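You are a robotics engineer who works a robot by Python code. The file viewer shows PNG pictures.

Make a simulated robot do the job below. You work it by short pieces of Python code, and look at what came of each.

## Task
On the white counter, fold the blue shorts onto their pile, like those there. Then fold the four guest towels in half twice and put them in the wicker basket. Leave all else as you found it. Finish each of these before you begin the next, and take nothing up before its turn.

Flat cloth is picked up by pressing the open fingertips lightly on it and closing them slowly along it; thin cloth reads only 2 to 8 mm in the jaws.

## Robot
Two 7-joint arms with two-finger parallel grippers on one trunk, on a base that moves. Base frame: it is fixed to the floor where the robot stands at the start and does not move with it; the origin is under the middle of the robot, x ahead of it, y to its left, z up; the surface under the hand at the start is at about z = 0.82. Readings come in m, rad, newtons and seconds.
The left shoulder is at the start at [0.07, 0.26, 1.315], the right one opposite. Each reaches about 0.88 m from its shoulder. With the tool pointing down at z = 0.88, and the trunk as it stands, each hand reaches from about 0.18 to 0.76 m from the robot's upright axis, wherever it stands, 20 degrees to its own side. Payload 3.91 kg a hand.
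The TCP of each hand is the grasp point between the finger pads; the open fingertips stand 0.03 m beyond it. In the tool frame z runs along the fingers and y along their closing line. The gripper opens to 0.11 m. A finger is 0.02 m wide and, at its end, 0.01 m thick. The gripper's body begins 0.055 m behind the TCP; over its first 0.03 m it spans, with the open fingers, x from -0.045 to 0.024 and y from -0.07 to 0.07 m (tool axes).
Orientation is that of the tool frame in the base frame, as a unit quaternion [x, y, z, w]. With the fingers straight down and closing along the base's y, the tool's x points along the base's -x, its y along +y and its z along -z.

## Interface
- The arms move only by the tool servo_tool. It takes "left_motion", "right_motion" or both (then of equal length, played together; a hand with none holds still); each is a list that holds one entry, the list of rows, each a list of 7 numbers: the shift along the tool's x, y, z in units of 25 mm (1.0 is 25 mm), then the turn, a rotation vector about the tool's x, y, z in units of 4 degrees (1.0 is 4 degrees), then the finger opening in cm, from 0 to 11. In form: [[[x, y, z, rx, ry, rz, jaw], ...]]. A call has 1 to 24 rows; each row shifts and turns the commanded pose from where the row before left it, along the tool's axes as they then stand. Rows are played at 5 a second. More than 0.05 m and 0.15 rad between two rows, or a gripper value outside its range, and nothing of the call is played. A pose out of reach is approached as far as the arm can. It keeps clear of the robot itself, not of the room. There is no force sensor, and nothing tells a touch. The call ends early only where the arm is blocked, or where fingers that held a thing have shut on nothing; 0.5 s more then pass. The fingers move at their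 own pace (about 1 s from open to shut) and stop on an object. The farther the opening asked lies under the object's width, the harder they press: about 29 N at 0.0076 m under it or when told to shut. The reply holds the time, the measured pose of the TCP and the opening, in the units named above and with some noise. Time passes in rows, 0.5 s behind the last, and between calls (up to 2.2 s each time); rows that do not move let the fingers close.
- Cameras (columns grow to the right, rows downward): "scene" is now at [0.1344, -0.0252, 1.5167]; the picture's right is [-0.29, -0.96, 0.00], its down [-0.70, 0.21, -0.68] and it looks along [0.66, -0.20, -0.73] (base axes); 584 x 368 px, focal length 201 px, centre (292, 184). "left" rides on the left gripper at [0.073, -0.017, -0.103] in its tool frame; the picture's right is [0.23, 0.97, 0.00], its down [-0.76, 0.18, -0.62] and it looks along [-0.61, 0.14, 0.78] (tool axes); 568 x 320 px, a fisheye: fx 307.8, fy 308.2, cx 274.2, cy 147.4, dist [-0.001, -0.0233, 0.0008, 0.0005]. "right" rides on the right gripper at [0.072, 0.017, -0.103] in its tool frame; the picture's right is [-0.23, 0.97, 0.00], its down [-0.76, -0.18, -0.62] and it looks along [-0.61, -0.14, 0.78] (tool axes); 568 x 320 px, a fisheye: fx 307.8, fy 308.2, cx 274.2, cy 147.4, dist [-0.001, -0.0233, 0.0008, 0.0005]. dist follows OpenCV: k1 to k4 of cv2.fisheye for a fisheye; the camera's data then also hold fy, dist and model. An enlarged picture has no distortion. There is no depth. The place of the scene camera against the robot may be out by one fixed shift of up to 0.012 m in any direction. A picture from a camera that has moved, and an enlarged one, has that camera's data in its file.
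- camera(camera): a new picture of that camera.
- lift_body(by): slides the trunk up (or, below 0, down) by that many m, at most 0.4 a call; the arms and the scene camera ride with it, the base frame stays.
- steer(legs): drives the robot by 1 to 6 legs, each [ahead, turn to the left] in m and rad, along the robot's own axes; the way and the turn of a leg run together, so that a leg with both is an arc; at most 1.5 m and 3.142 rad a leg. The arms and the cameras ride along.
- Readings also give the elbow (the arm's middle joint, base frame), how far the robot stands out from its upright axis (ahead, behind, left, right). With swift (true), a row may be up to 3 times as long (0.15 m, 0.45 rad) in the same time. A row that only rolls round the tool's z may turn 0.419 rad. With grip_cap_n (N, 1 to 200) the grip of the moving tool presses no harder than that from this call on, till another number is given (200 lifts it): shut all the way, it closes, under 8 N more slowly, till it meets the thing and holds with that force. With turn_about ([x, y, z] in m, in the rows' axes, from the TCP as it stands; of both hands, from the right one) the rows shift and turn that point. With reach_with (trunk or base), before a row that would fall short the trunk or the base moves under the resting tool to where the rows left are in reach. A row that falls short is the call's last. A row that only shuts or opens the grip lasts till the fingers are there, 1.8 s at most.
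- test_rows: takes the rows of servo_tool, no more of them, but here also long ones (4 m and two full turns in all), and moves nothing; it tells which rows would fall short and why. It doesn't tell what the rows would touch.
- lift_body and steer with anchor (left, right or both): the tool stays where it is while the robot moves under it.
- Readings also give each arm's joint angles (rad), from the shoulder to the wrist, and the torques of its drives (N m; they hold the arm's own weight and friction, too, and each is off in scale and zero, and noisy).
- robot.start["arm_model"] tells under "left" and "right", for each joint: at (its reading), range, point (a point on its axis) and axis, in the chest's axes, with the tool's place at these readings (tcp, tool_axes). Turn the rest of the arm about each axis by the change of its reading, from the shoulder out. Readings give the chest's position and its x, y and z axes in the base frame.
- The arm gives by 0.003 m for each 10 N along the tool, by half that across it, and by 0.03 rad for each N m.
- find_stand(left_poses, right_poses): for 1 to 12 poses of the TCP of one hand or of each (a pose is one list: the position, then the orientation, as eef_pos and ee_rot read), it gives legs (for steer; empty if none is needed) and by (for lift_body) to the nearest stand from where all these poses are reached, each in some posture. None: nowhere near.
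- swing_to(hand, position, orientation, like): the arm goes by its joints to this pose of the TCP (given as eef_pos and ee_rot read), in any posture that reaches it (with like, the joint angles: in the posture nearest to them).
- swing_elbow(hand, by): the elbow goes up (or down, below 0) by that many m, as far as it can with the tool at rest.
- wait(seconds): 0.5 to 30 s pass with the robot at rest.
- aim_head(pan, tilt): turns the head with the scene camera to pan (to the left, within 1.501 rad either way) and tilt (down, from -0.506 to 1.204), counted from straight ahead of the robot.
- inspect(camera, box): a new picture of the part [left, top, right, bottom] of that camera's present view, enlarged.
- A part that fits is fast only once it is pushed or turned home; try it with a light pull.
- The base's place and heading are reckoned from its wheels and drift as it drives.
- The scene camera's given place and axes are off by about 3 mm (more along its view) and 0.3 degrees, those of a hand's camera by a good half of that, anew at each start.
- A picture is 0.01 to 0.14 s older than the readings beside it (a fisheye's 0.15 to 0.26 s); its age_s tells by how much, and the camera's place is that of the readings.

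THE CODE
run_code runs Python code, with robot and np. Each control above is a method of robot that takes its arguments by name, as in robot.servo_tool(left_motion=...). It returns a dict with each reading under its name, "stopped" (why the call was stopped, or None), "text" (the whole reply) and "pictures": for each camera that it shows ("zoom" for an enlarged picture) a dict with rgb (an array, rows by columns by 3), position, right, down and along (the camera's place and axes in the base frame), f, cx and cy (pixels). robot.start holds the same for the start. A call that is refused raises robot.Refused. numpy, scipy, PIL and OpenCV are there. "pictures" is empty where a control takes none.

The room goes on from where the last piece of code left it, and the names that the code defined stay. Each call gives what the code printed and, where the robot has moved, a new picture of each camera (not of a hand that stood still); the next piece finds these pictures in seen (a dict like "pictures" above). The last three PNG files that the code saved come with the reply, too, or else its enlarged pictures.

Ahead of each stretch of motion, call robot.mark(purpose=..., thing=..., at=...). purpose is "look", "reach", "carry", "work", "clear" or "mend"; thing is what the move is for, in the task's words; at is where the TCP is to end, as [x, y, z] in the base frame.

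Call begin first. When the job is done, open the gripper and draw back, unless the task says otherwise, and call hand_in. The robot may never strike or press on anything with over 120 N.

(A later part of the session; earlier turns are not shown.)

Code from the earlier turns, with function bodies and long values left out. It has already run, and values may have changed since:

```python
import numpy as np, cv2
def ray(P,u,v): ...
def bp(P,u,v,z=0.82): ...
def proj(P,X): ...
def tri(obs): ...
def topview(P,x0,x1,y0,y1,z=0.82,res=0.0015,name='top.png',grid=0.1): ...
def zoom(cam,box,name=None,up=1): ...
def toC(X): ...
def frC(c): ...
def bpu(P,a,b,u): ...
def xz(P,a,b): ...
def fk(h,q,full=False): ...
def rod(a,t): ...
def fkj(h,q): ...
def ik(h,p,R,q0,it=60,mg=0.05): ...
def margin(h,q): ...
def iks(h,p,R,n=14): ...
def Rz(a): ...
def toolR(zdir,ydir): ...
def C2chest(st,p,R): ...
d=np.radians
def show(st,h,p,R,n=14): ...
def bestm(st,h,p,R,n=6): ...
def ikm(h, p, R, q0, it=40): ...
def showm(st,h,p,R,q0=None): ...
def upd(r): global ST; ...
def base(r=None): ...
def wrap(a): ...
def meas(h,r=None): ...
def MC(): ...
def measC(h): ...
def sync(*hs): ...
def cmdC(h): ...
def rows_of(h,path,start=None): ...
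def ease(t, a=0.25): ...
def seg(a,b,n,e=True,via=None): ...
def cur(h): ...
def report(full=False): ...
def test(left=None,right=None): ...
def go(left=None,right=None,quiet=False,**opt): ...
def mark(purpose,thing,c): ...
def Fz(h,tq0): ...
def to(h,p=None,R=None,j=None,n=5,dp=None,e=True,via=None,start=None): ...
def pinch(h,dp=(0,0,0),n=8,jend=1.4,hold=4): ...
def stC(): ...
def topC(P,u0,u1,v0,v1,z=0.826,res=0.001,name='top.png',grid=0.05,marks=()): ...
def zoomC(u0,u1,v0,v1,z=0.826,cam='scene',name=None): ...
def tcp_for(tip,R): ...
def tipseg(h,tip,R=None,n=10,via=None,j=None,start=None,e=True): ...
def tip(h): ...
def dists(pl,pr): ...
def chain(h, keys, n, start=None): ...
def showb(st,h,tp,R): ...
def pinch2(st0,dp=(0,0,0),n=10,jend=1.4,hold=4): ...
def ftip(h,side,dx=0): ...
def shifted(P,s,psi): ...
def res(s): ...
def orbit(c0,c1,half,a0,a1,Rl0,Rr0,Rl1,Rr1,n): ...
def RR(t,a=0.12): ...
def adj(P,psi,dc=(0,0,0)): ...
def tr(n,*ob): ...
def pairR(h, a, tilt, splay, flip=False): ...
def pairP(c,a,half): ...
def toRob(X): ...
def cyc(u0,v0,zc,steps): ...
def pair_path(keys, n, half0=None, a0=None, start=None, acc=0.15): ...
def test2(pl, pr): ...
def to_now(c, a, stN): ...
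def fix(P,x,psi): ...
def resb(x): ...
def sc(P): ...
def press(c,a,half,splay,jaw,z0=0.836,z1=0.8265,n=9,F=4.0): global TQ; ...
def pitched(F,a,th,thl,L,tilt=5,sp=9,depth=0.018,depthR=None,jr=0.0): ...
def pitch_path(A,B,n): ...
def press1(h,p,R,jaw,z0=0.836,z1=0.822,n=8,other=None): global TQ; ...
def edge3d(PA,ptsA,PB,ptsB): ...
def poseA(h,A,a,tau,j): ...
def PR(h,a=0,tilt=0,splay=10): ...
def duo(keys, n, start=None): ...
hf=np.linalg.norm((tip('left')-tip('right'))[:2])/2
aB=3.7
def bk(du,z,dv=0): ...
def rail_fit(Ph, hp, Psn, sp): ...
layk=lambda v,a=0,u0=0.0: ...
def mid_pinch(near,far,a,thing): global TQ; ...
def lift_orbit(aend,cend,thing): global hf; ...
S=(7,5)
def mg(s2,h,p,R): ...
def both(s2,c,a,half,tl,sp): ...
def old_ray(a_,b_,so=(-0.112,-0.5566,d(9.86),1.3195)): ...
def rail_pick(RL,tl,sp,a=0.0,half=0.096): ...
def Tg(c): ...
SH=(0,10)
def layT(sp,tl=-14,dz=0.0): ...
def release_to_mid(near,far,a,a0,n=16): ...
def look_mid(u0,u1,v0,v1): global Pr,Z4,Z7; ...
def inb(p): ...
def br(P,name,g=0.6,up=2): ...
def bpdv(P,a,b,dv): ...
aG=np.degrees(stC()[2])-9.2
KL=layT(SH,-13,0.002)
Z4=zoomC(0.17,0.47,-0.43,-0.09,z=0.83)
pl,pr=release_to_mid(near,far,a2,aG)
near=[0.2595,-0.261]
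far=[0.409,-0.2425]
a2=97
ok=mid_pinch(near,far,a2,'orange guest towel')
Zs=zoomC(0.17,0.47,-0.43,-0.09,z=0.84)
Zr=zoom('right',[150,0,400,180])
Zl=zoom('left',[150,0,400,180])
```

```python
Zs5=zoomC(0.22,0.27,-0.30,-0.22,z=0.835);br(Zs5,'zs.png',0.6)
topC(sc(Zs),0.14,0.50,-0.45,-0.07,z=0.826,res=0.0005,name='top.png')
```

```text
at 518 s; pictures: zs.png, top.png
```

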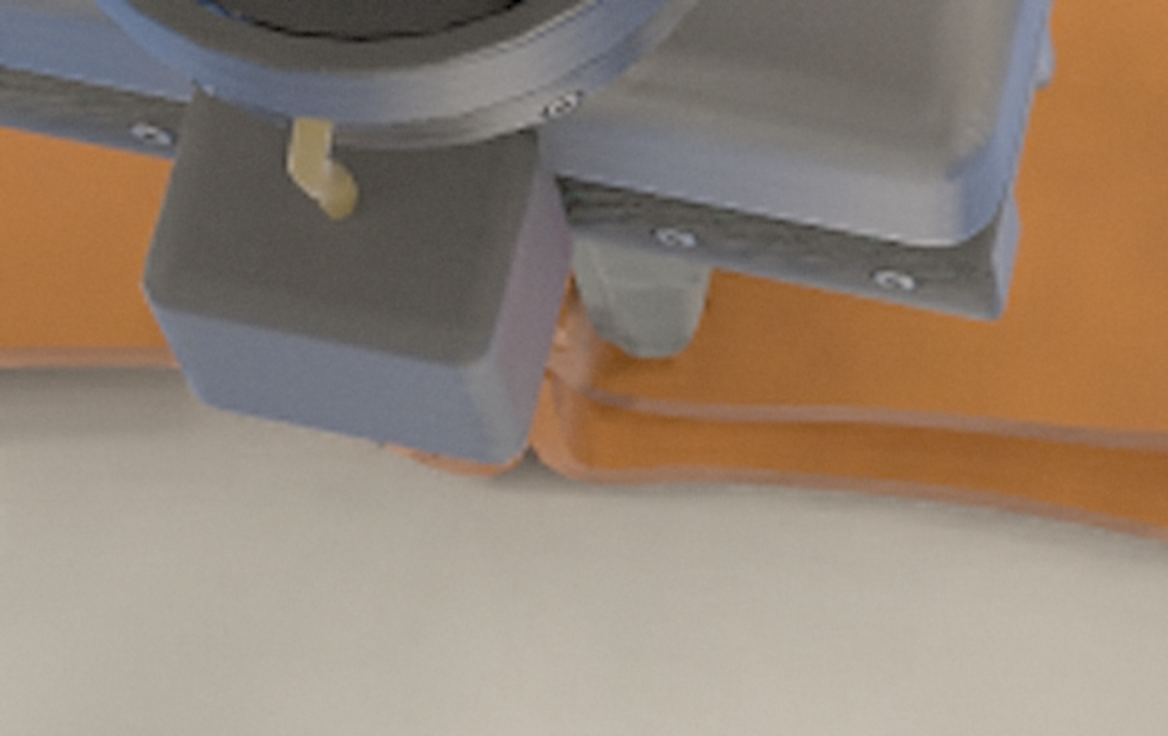

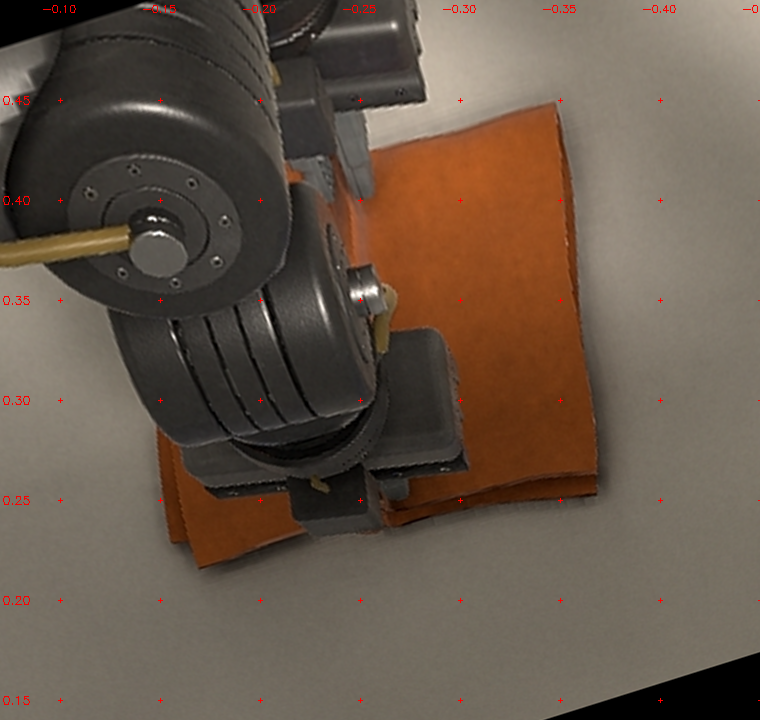

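```python
s=stC();stN=(s[0],s[1],d(-22.5),s[3])
cN,aN=to_now([0.395,-0.655,1.05],aB,stN);print(cN,aN)
print(lift_orbit(aN,cN,'orange guest towel'))
Zs=zoom('scene',[220,150,370,260]);br(Zs,'zs.png',0.7)
Zr=zoom('right',[130,0,430,200]);br(Zr,'zr.png',0.7)
Zl=zoom('left',[150,0,400,180]);br(Zl,'zl.png',0.7)
```

```text
[ 0.4095 -0.2771  1.05  ] 44.09041475454146
0.07532015002640388 97.05425173336471
every row is in reach
left C [ 0.35   -0.223   1.0796] err mm [-0.1  1.8  0.5] rot 0.2 open 0.0078 q [ 1.91  0.16 -1.98  1.91 -1.14 -0.04 -0.96] el [ 0.21 -0.04  1.43]
right C [ 0.4592 -0.3354  1.0799] err mm [-0.1  2.1  0.7] rot 0.2 open 0.0074 q [ 1.73  0.25 -1.78  1.57 -1.2   0.06  0.87] el [ 0.41 -0.62  1.37]
t 522.9 chest z 1.3188 stopped None
True
at 523 s; pictures: scene, right, left, zs.png, zr.png, zl.png
```

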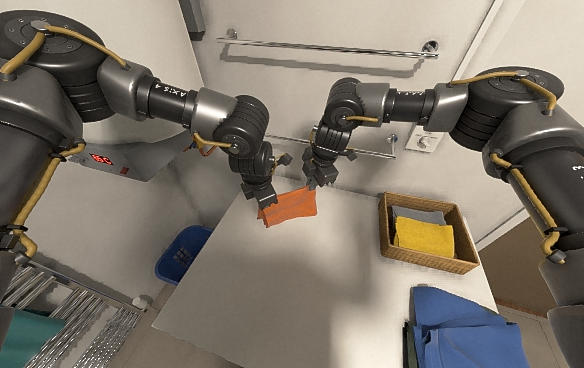

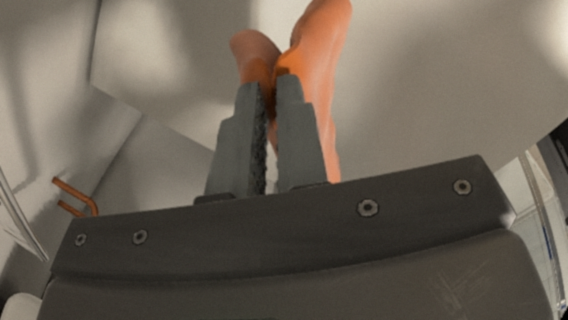

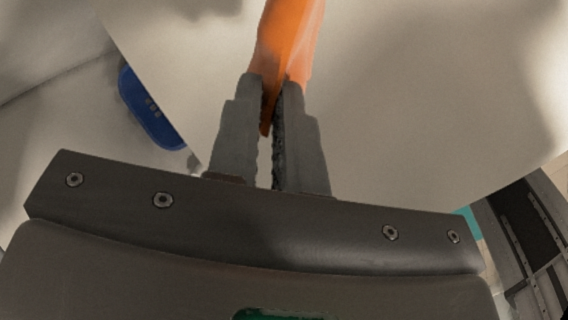

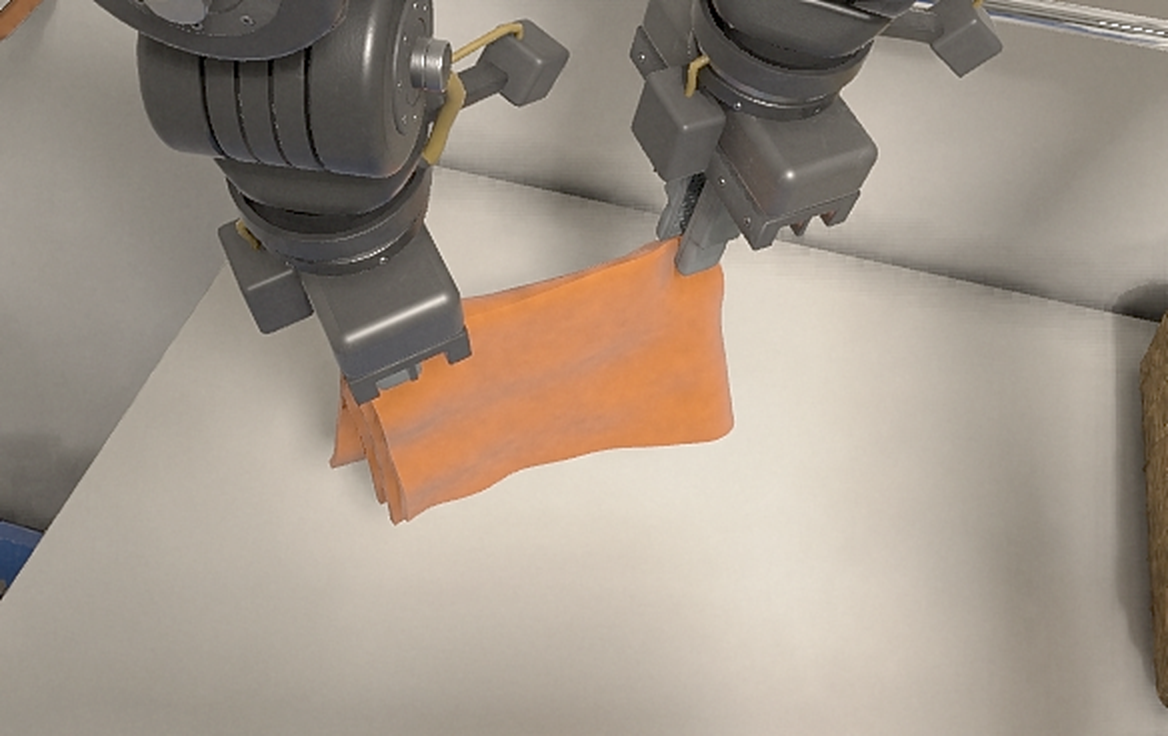

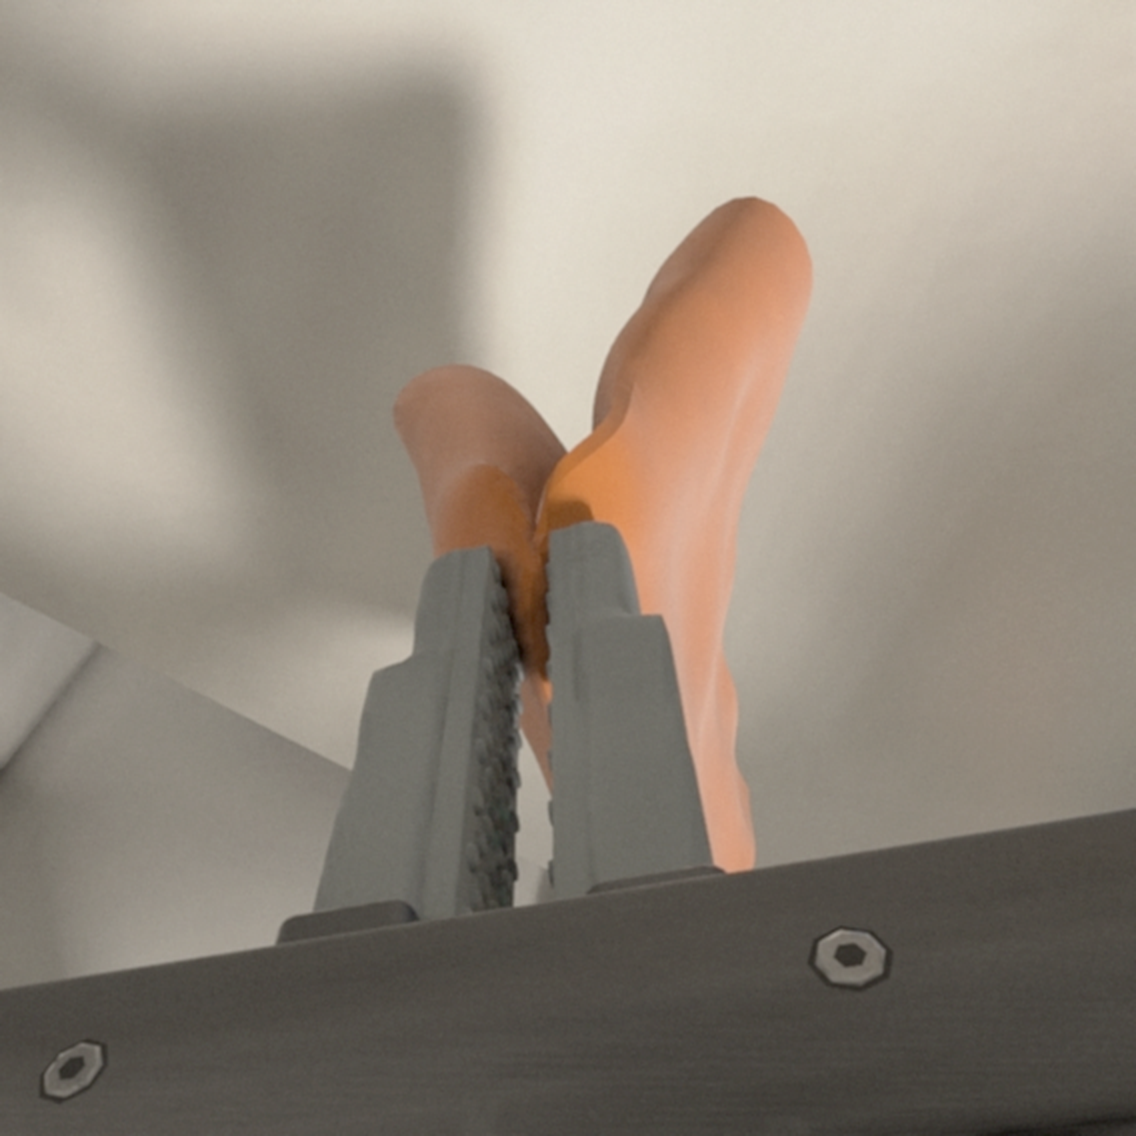

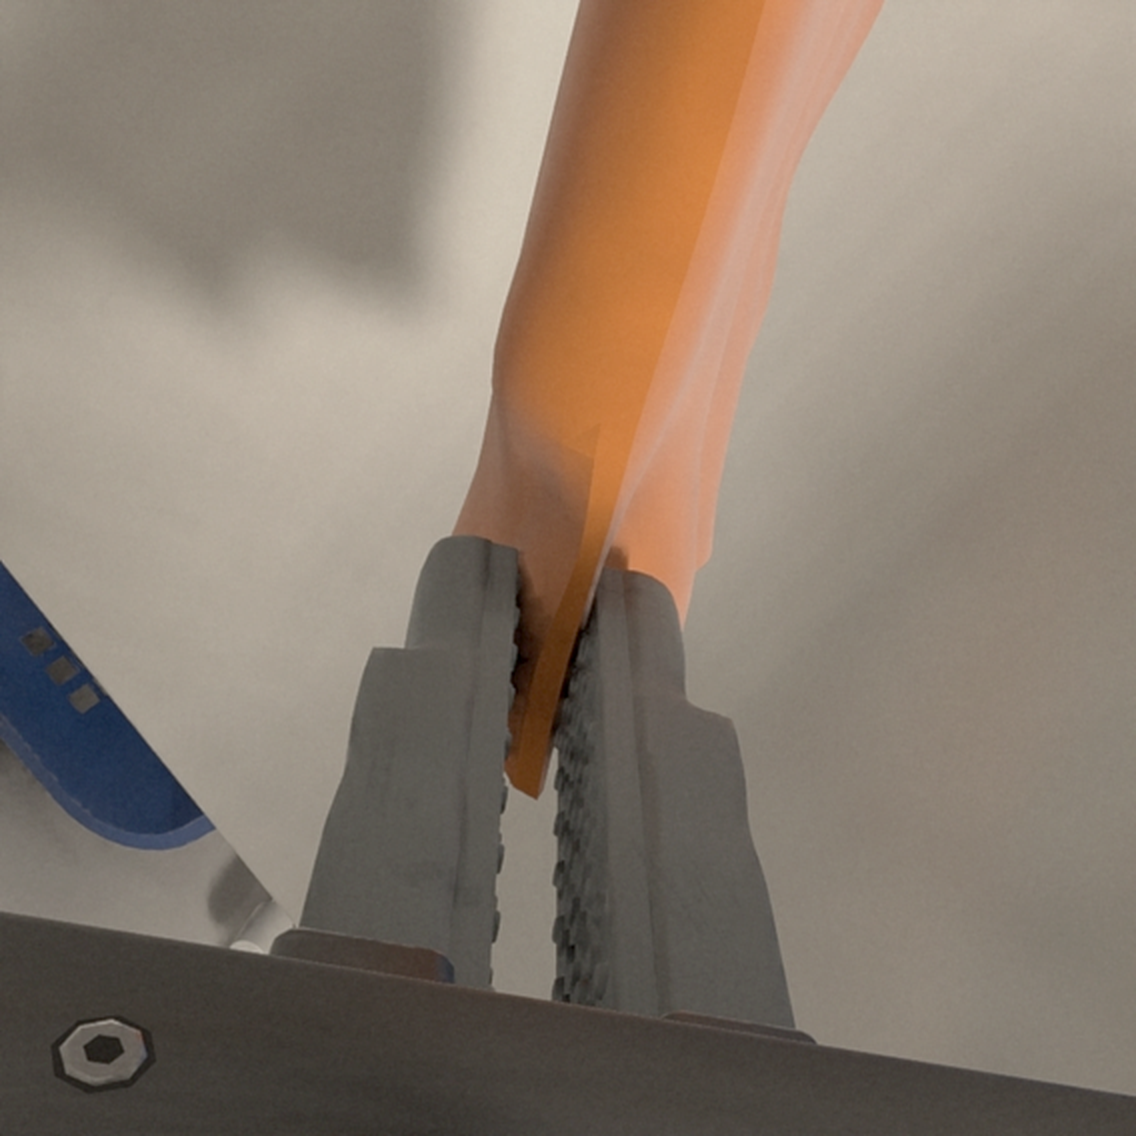

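```python
s=stC()
for psi in (-21,-22.5,-24):
  for zc in (1.32,1.28):
    s2=(s[0],s[1],d(psi),zc)
    print(psi,zc,[round(both(s2,*k),2) for k in [(bk(0.11,0.995),aB,hf,36,S),(bk(0.10,0.99),aB,hf,32,S),(bk(0.05,0.97),aB,hf,30,S),(bk(0.0,0.915),aB,hf,25,S),(bk(0.03,1.01),aB,hf,25,S),(bk(-0.082,0.90),aB,hf,17,S),(bk(-0.082,0.885),aB,hf,12,S)]])
Zb=zoom('scene',[370,180,490,280]);br(Zb,'zb.png',0.7);Zb2=sc(Zb)
```

```text
-21 1.32 [np.float64(-0.22), np.float64(-0.27), np.float64(0.32), np.float64(0.32), np.float64(0.3), np.float64(0.3), np.float64(0.3)]
-21 1.28 [np.float64(-0.14), np.float64(-0.21), np.float64(0.31), np.float64(0.31), np.float64(0.3), np.float64(0.3), np.float64(0.31)]
-22.5 1.32 [np.float64(-0.3), np.float64(-0.34), np.float64(0.25), np.float64(0.35), np.float64(0.32), np.float64(0.34), np.float64(0.34)]
-22.5 1.28 [np.float64(-0.23), np.float64(-0.29), np.float64(0.33), np.float64(0.35), np.float64(0.34), np.float64(0.34), np.float64(0.34)]
-24 1.32 [np.float64(-0.37), np.float64(-0.41), np.float64(0.06), np.float64(0.34), np.float64(0.23), np.float64(0.37), np.float64(0.37)]
-24 1.28 [np.float64(-0.31), np.float64(-0.36), np.float64(0.24), np.float64(0.37), np.float64(0.27), np.float64(0.37), np.float64(0.38)]
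at 523 s; pictures: zb.png
```

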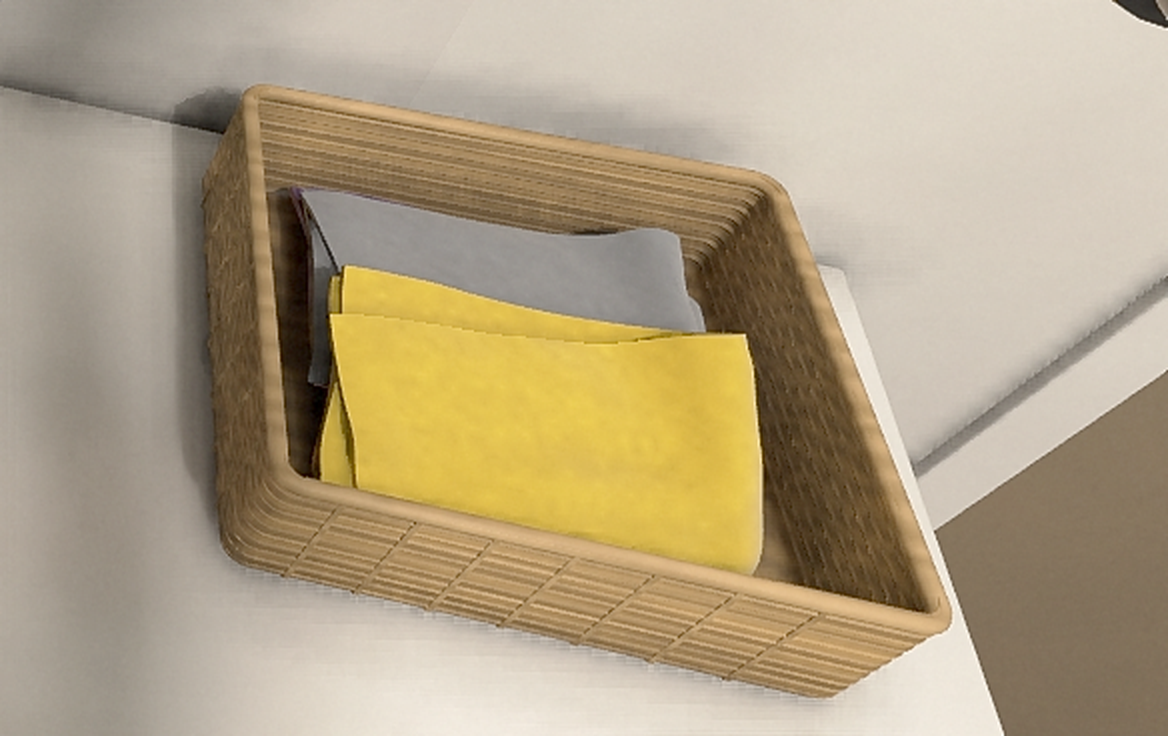

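```python
mark('carry','orange guest towel',[0.39,-0.655,1.08])
upd(robot.steer(legs=[[0,float(d(-22.3)-stC()[2])]]));sync();print(stC(),np.degrees(stC()[2]));report()
Zs=zoomC(0.40,0.70,-0.90,-0.58,z=0.88);br(Zs,'zs.png',0.7);Zs2=sc(Zs)
Zr=zoom('right',[40,0,360,170]);br(Zr,'zr.png',0.7)
```

```text
(np.float64(-0.10984633586299952), np.float64(-0.44550599602864277), np.float64(-0.3860003333133348), np.float64(1.3188)) -22.116189989497116
left C [ 0.3861 -0.5705  1.0801] err mm [0. 0. 0.] rot 0.0 open 0.0076 q [ 1.91  0.15 -1.98  1.91 -1.15 -0.04 -0.97] el [ 0.4  -0.34  1.43]
right C [ 0.3975 -0.7267  1.08  ] err mm [0. 0. 0.] rot 0.0 open 0.007 q [ 1.73  0.25 -1.78  1.58 -1.21  0.04  0.88] el [ 0.17 -0.91  1.37]
t 525.8 chest z 1.3188 stopped None
at 526 s; pictures: scene, right, left, zs.png, zr.png
```

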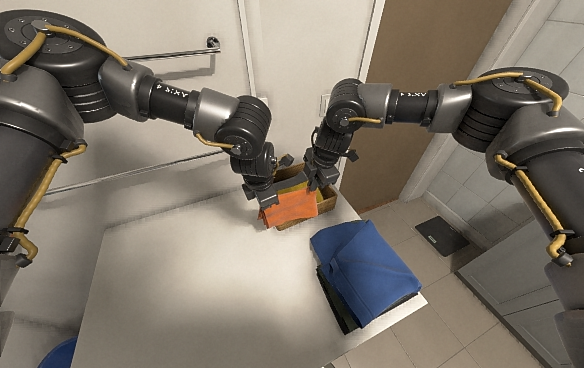

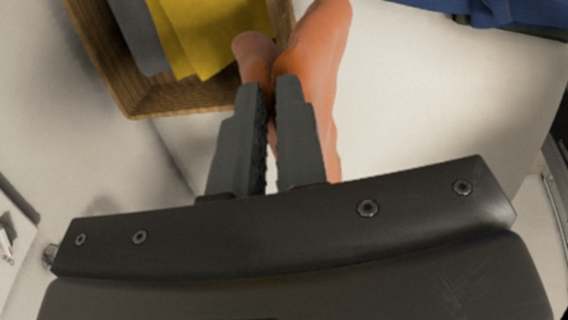

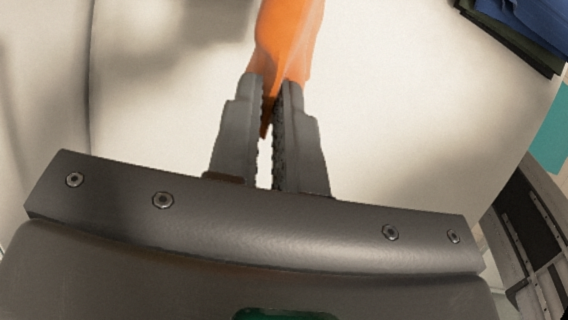

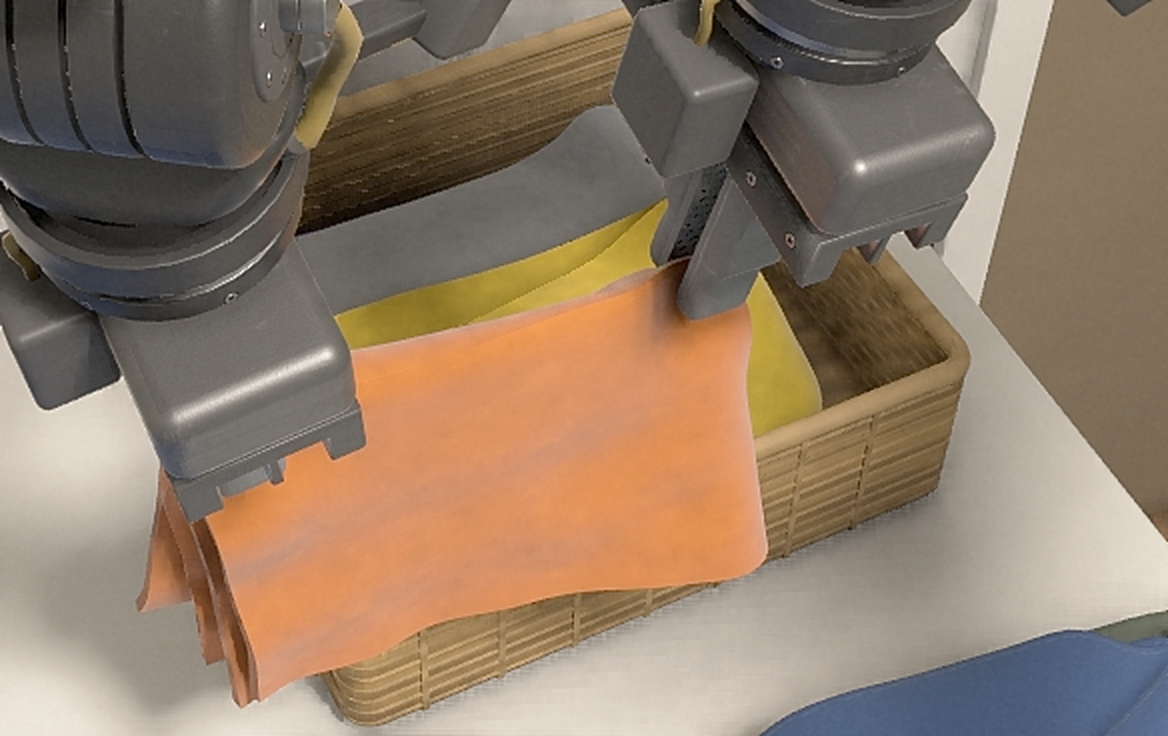

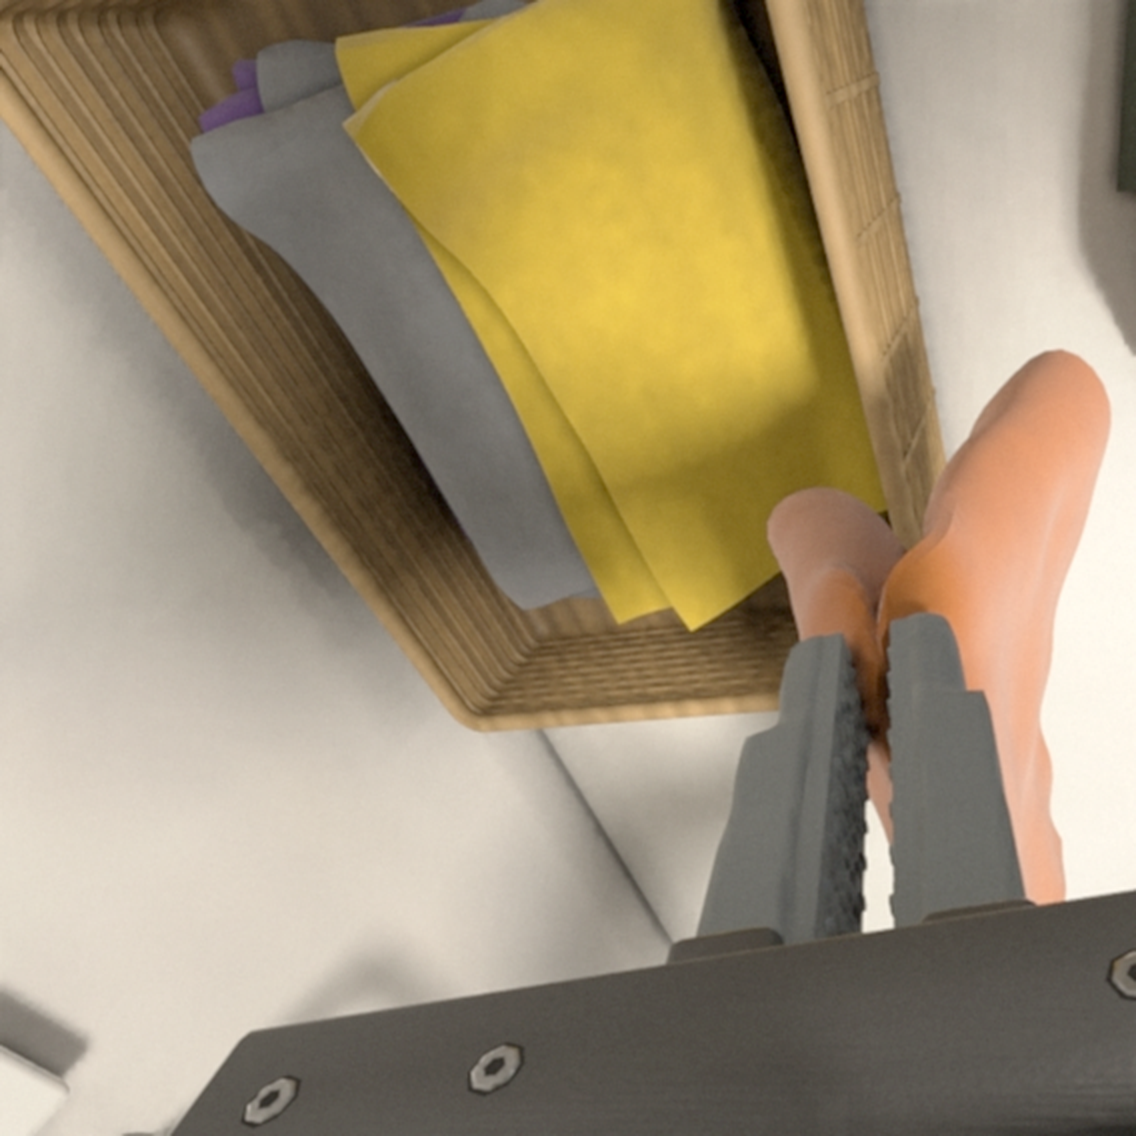

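```python
print(inb(tr('y topR',(Zs2,667,198),(Zr,344,124))))
print(inb(tr('y topR b',(Zb2,746,335),(Zr,344,124))))
print(inb(tr('y topL',(Zb2,330,314),(Zr,693,631))))
print(inb(tr('y 3L',(Zb2,344,266),(Zr,619,624))))
print(inb(tr('grey farL',(Zb2,302,190),(Zr,527,610))))
print(inb(tr('grey farR',(Zs2,610,105),(Zr,195,142))))
print(inb(tr('rim far L',(Zb2,252,91),(Zr,470,724))))
print('rim near R',inb(toC(bp(Zs2,960/2,362/2,0.897))),'bottom near L',inb(toC(bp(Zs2,362/2,724/2,0.82))))
print('rim front',[inb(toC(bp(Zr,a/2,b/2,0.897))) for a,b in [(768,20),(830,280),(885,500)]])
edge3d(Zs2,[(560,280),(500,306)],Zr,[(430,240),(510,325),(590,455),(650,560)])
print(inb(tr('orange nearR',(Zs2,764,560),(Zr,1075,360))),inb(tip('right')),inb(tip('left')))
```

```text
y topR [ 0.5853 -0.8168  0.8844] [(-2.5, -5.2), (7.8, -3.5)]
[ 0.025 -0.078  0.884]
y topR b [ 0.547  -0.8155  0.9346] [(0.3, -4.4), (7.8, -3.0)]
[-0.013 -0.074  0.935]
y topL [ 0.5266 -0.6445  0.9009] [(0.1, -3.2), (3.3, -1.8)]
[-0.022  0.098  0.901]
y 3L [ 0.5567 -0.6514  0.9041] [(0.3, -3.4), (3.7, -1.9)]
[0.007 0.089 0.904]
grey farL [ 0.6249 -0.6429  0.8753] [(0.2, -1.2), (1.4, -0.6)]
[0.076 0.093 0.875]
grey farR [ 0.6479 -0.8203  0.8814] [(-0.6, -2.3), (3.8, -0.8)]
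[ 0.088 -0.085  0.881]
rim far L [ 0.6554 -0.6051  0.9128] [(0.6, -1.8), (2.2, -0.9)]
[0.109 0.129 0.913]
rim near R [-0.122 -0.128  0.897] bottom near L [-0.123  0.133  0.82 ]
rim front [array([-0.111, -0.068,  0.897]), array([-0.111, -0.011,  0.897]), array([-0.112,  0.058,  0.897])]
(560, 280) (np.float64(16.5), array([ 0.566 , -0.7577,  0.875 ]))
(500, 306) (np.float64(10.7), array([ 0.6055, -0.7475,  0.8205]))
orange nearR [ 0.3688 -0.7432  0.9355] [(-5.9, -3.5), (7.2, -7.4)]
[-0.186  0.01   0.936] [-0.15   0.027  1.051] [-0.151  0.178  1.051]
at 526 s; pictures: none, as the robot has not moved
```

```python
K1=[(bk(-0.065,1.062,0.03),aB,hf,20,S,0,.115),(bk(0.015,1.055,0.003),aB+1,hf,28,S,0,.085),(bk(0.04,1.025,0.0),aB+2,hf,30,S,0,.042)]
print([round(both(stC(),*k[:5]),2) for k in K1])
mark('carry','orange guest towel',bk(0.025,1.05))
pl,pr=duo(K1,15)
if test2(pl,pr): go(pl,pr)
Zs=zoomC(0.40,0.70,-0.90,-0.58,z=0.92);br(Zs,'zs.png',0.7);Zs2=sc(Zs)
Zr=zoom('right',[230,0,520,170]);br(Zr,'zr.png',0.7)
Zl=zoom('left',[230,0,520,220]);br(Zl,'zl.png',0.7)
```

```text
[np.float64(0.38), np.float64(0.33), np.float64(0.32)]
every row is in reach
left C [ 0.5718 -0.6619  1.051 ] err mm [-0.4 -0.6  0.2] rot 0.3 open 0.0074 q [ 1.74 -0.11 -2.18  1.03 -1.03 -0.07 -1.48] el [ 0.37 -0.43  1.36]
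right C [ 0.5875 -0.8184  1.0509] err mm [-0.3 -1.   0. ] rot 0.1 open 0.0068 q [ 1.58 -0.   -1.95  0.53 -0.82  0.32  0.24] el [ 0.22 -0.83  1.31]
t 530.5 chest z 1.3184 stopped None
at 531 s; pictures: scene, right, left, zs.png, zr.png, zl.png
```

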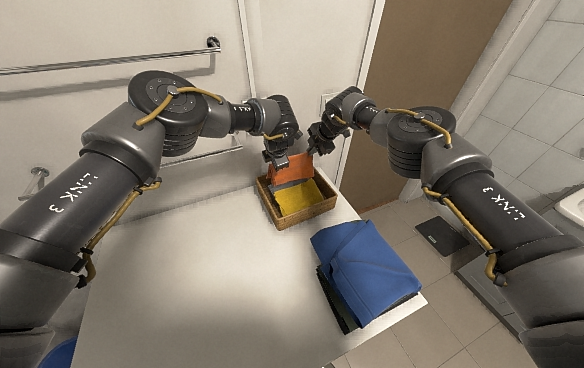

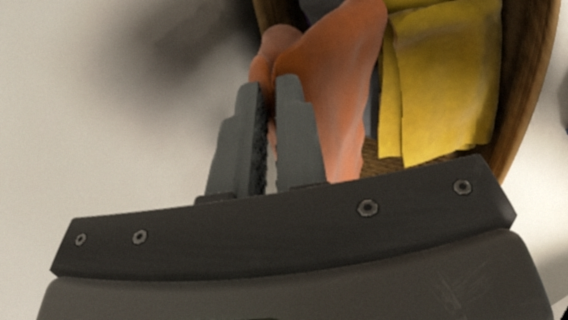

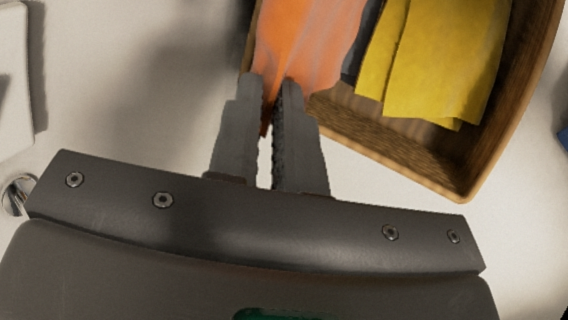

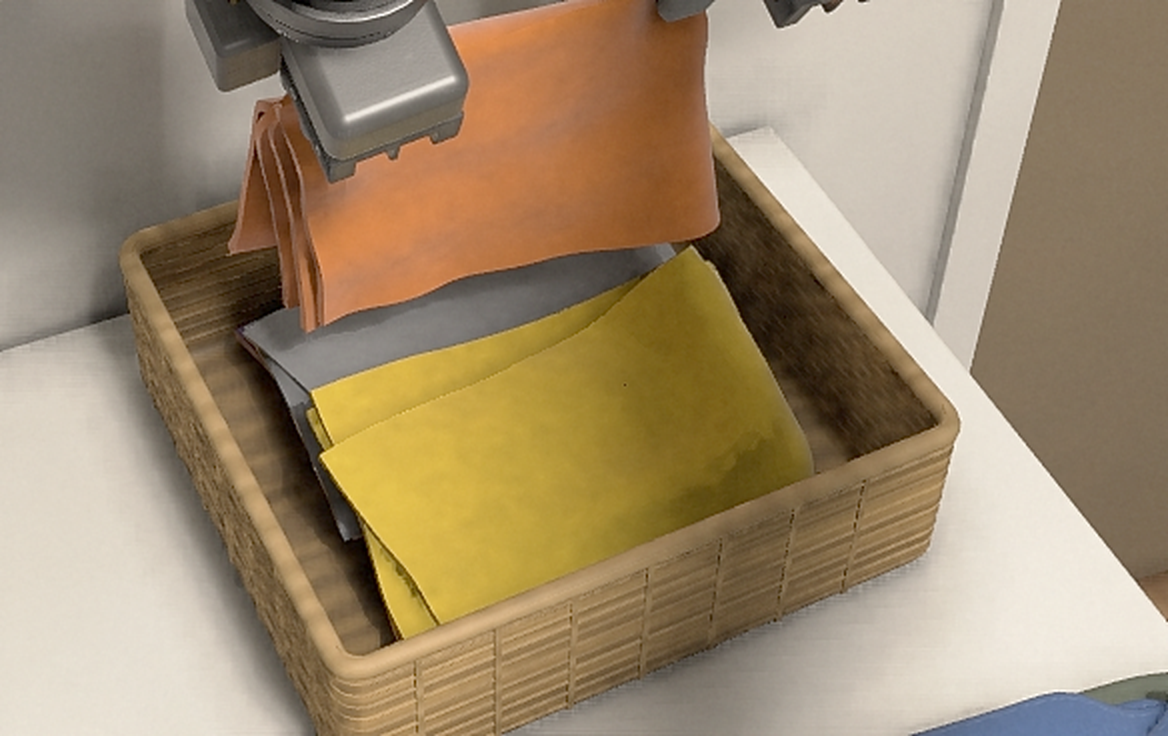

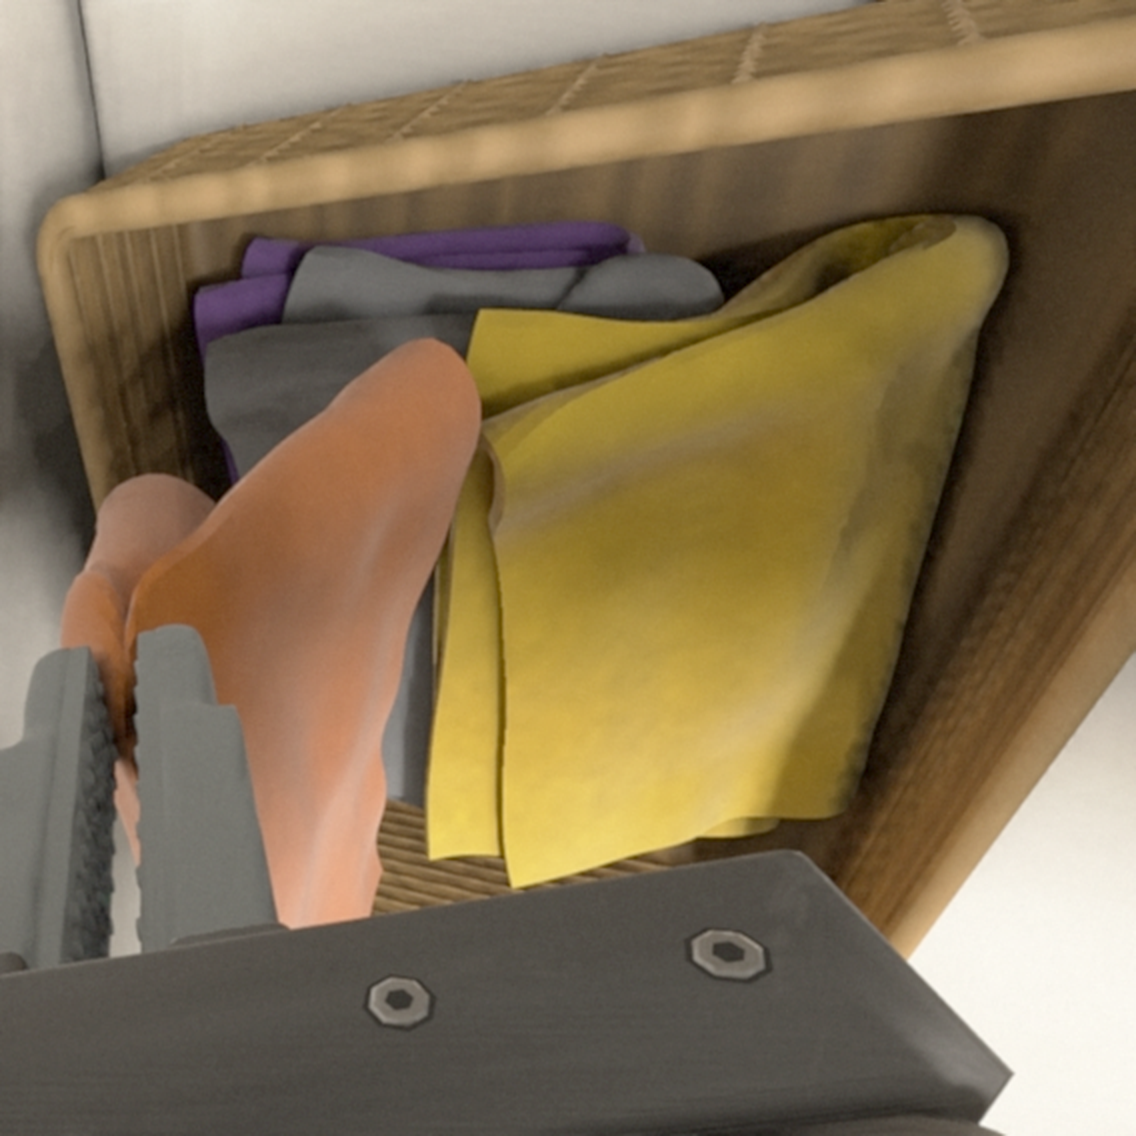

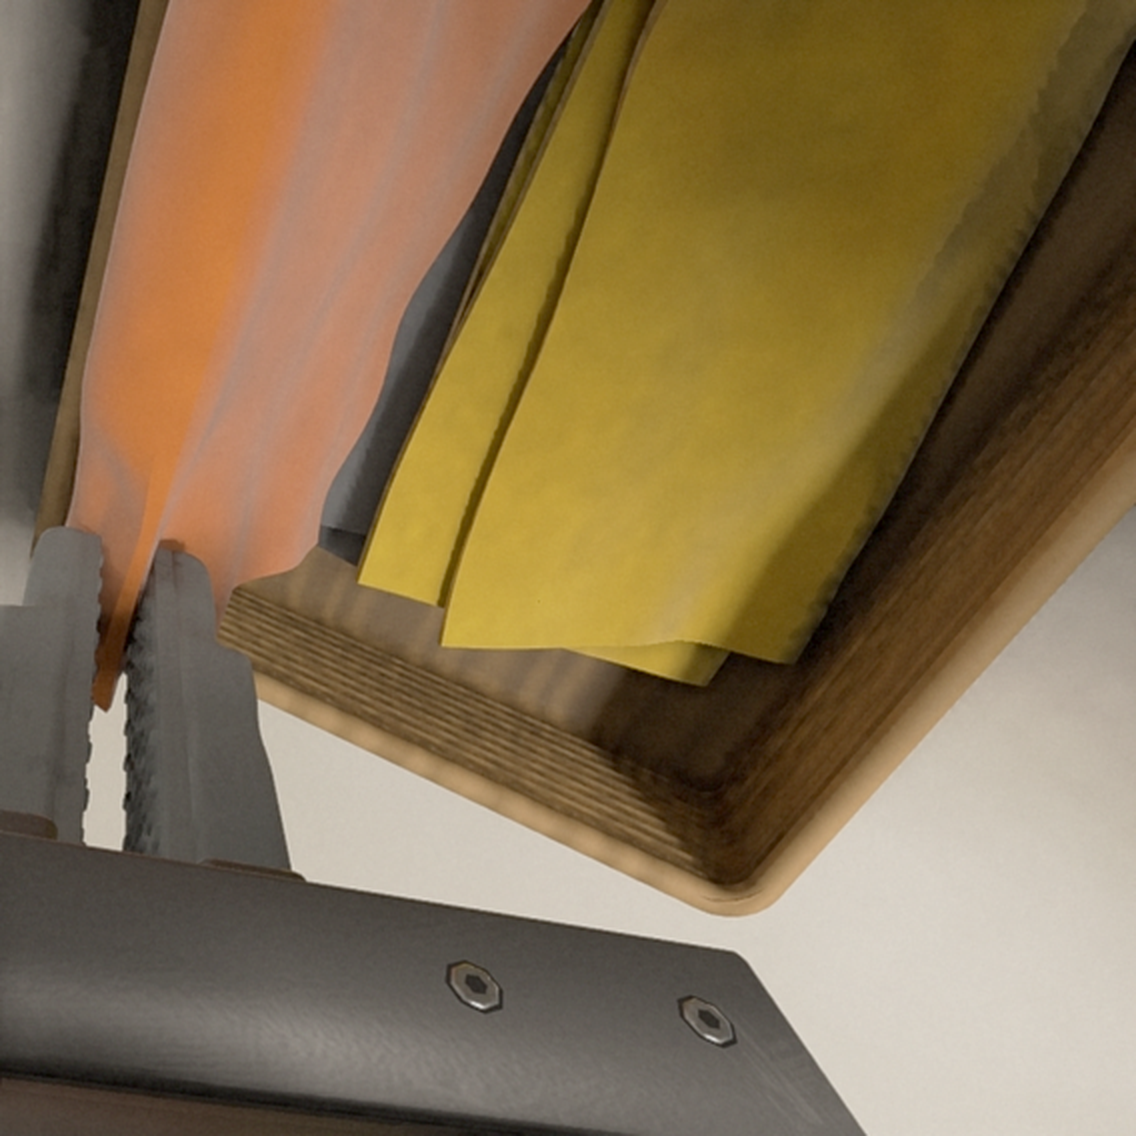

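```python
for n,ob in [('y topL',[(Zl,441,646),(Zr,511,887),(Zs2,321,456)]),('y topL hands',[(Zl,441,646),(Zr,511,887)]),('y 3L',[(Zl,358,582),(Zr,429,858)]),('y fold L',[(Zl,795,662),(Zr,838,817)]),('y topR',[(Zr,483,425),(Zs2,692,246)]),('y lowR',[(Zr,479,310),(Zs2,712,263)]),('o nearL',[(Zl,318,545),(Zs2,324,324)]),('o nearR',[(Zr,455,352),(Zs2,716,225)]),('rim nearL',[(Zl,750,898),(Zs2,342,667)])]:
    print(inb(tr(n,*ob)))
print('front inner rim',[inb(toC(bp(Zl,a/2,b/2,0.897))) for a,b in [(760,868),(1130,455)]],'outer',[inb(toC(bp(Zl,a/2,b/2,0.897))) for a,b in [(790,888),(1130,508)]])
print(inb(tip('left')),inb(tip('right')))
```

```text
y topL [ 0.5343 -0.639   0.8901] [(4.6, -1.4), (3.0, -1.9), (-5.5, -3.7)]
[-0.014  0.103  0.89 ]
y topL hands [ 0.5361 -0.6373  0.8913] [(0.2, 0.2), (-0.2, 0.0)]
[-0.012  0.105  0.891]
y 3L [ 0.5672 -0.6447  0.8944] [(0.5, 0.3), (-0.4, -0.0)]
[0.018 0.095 0.894]
y fold L [ 0.4443 -0.6676  0.8483] [(-0.0, -0.0), (0.0, 0.1)]
[-0.106  0.08   0.848]
y topR [ 0.5657 -0.8195  0.9105] [(7.9, -5.7), (-3.7, -2.6)]
[ 0.006 -0.079  0.91 ]
y lowR [ 0.5749 -0.8359  0.8851] [(7.4, -6.2), (-3.7, -2.3)]
[ 0.014 -0.096  0.885]
o nearL [ 0.5781 -0.6582  0.9139] [(5.6, -3.1), (-4.0, -1.7)]
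[0.028 0.081 0.914]
o nearR [ 0.574  -0.835   0.9098] [(8.5, -6.7), (-3.9, -2.7)]
[ 0.013 -0.095  0.91 ]
rim nearL [ 0.4273 -0.6143  0.8974] [(0.6, -0.3), (-0.6, -0.0)]
[-0.119  0.135  0.897]
front inner rim [array([-0.116,  0.126,  0.897]), array([-0.118,  0.008,  0.897])] outer [array([-0.125,  0.127,  0.897]), array([-0.125,  0.017,  0.897])]
[0.037 0.075 1.025] [ 0.042 -0.076  1.025]
at 531 s; pictures: none, as the robot has not moved
```

```python
mark('carry','orange guest towel',bk(-0.091,0.928))
K5=[(bk(0.036,1.004,0.002),aB+4.5,hf,30,S,0,.03),(bk(0.010,0.997,0.002),aB+4,hf,29,S,0,.028),(bk(-0.026,0.985,0.002),aB+3,hf,27,S,0,.04),(bk(-0.056,0.962,0.002),aB+2,hf,24,S,0,.04),(bk(-0.075,0.932,0.002),aB+1,hf,21,S,0,.036),(bk(-0.082,0.900,0.002),aB,hf,18,S,0,.034)]
pl,pr=duo(K5,16)
if test2(pl,pr): go(pl,pr)
Zl=zoom('left',[60,0,360,200]);br(Zl,'zl.png',0.7)
Zr=zoom('right',[60,0,340,220]);br(Zr,'zr.png',0.55)
Zs=zoom('scene',[266,172,328,222]);br(Zs,'zs.png',0.55)
```

```text
every row is in reach
left C [ 0.4588 -0.6666  0.9285] err mm [ 0.  -0.5  0.2] rot 0.5 open 0.0072 q [ 1.52 -0.1  -2.06  1.18 -1.04 -0.21 -1.38] el [ 0.37 -0.43  1.29]
right C [ 0.4683 -0.8234  0.928 ] err mm [-0.5 -0.7 -0.4] rot 0.3 open 0.0067 q [ 1.45  0.25 -1.9   1.05 -0.87  0.03  0.39] el [ 0.18 -0.91  1.26]
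t 534.7 chest z 1.3194 stopped None
at 535 s; pictures: scene, right, left, zl.png, zr.png, zs.png
```

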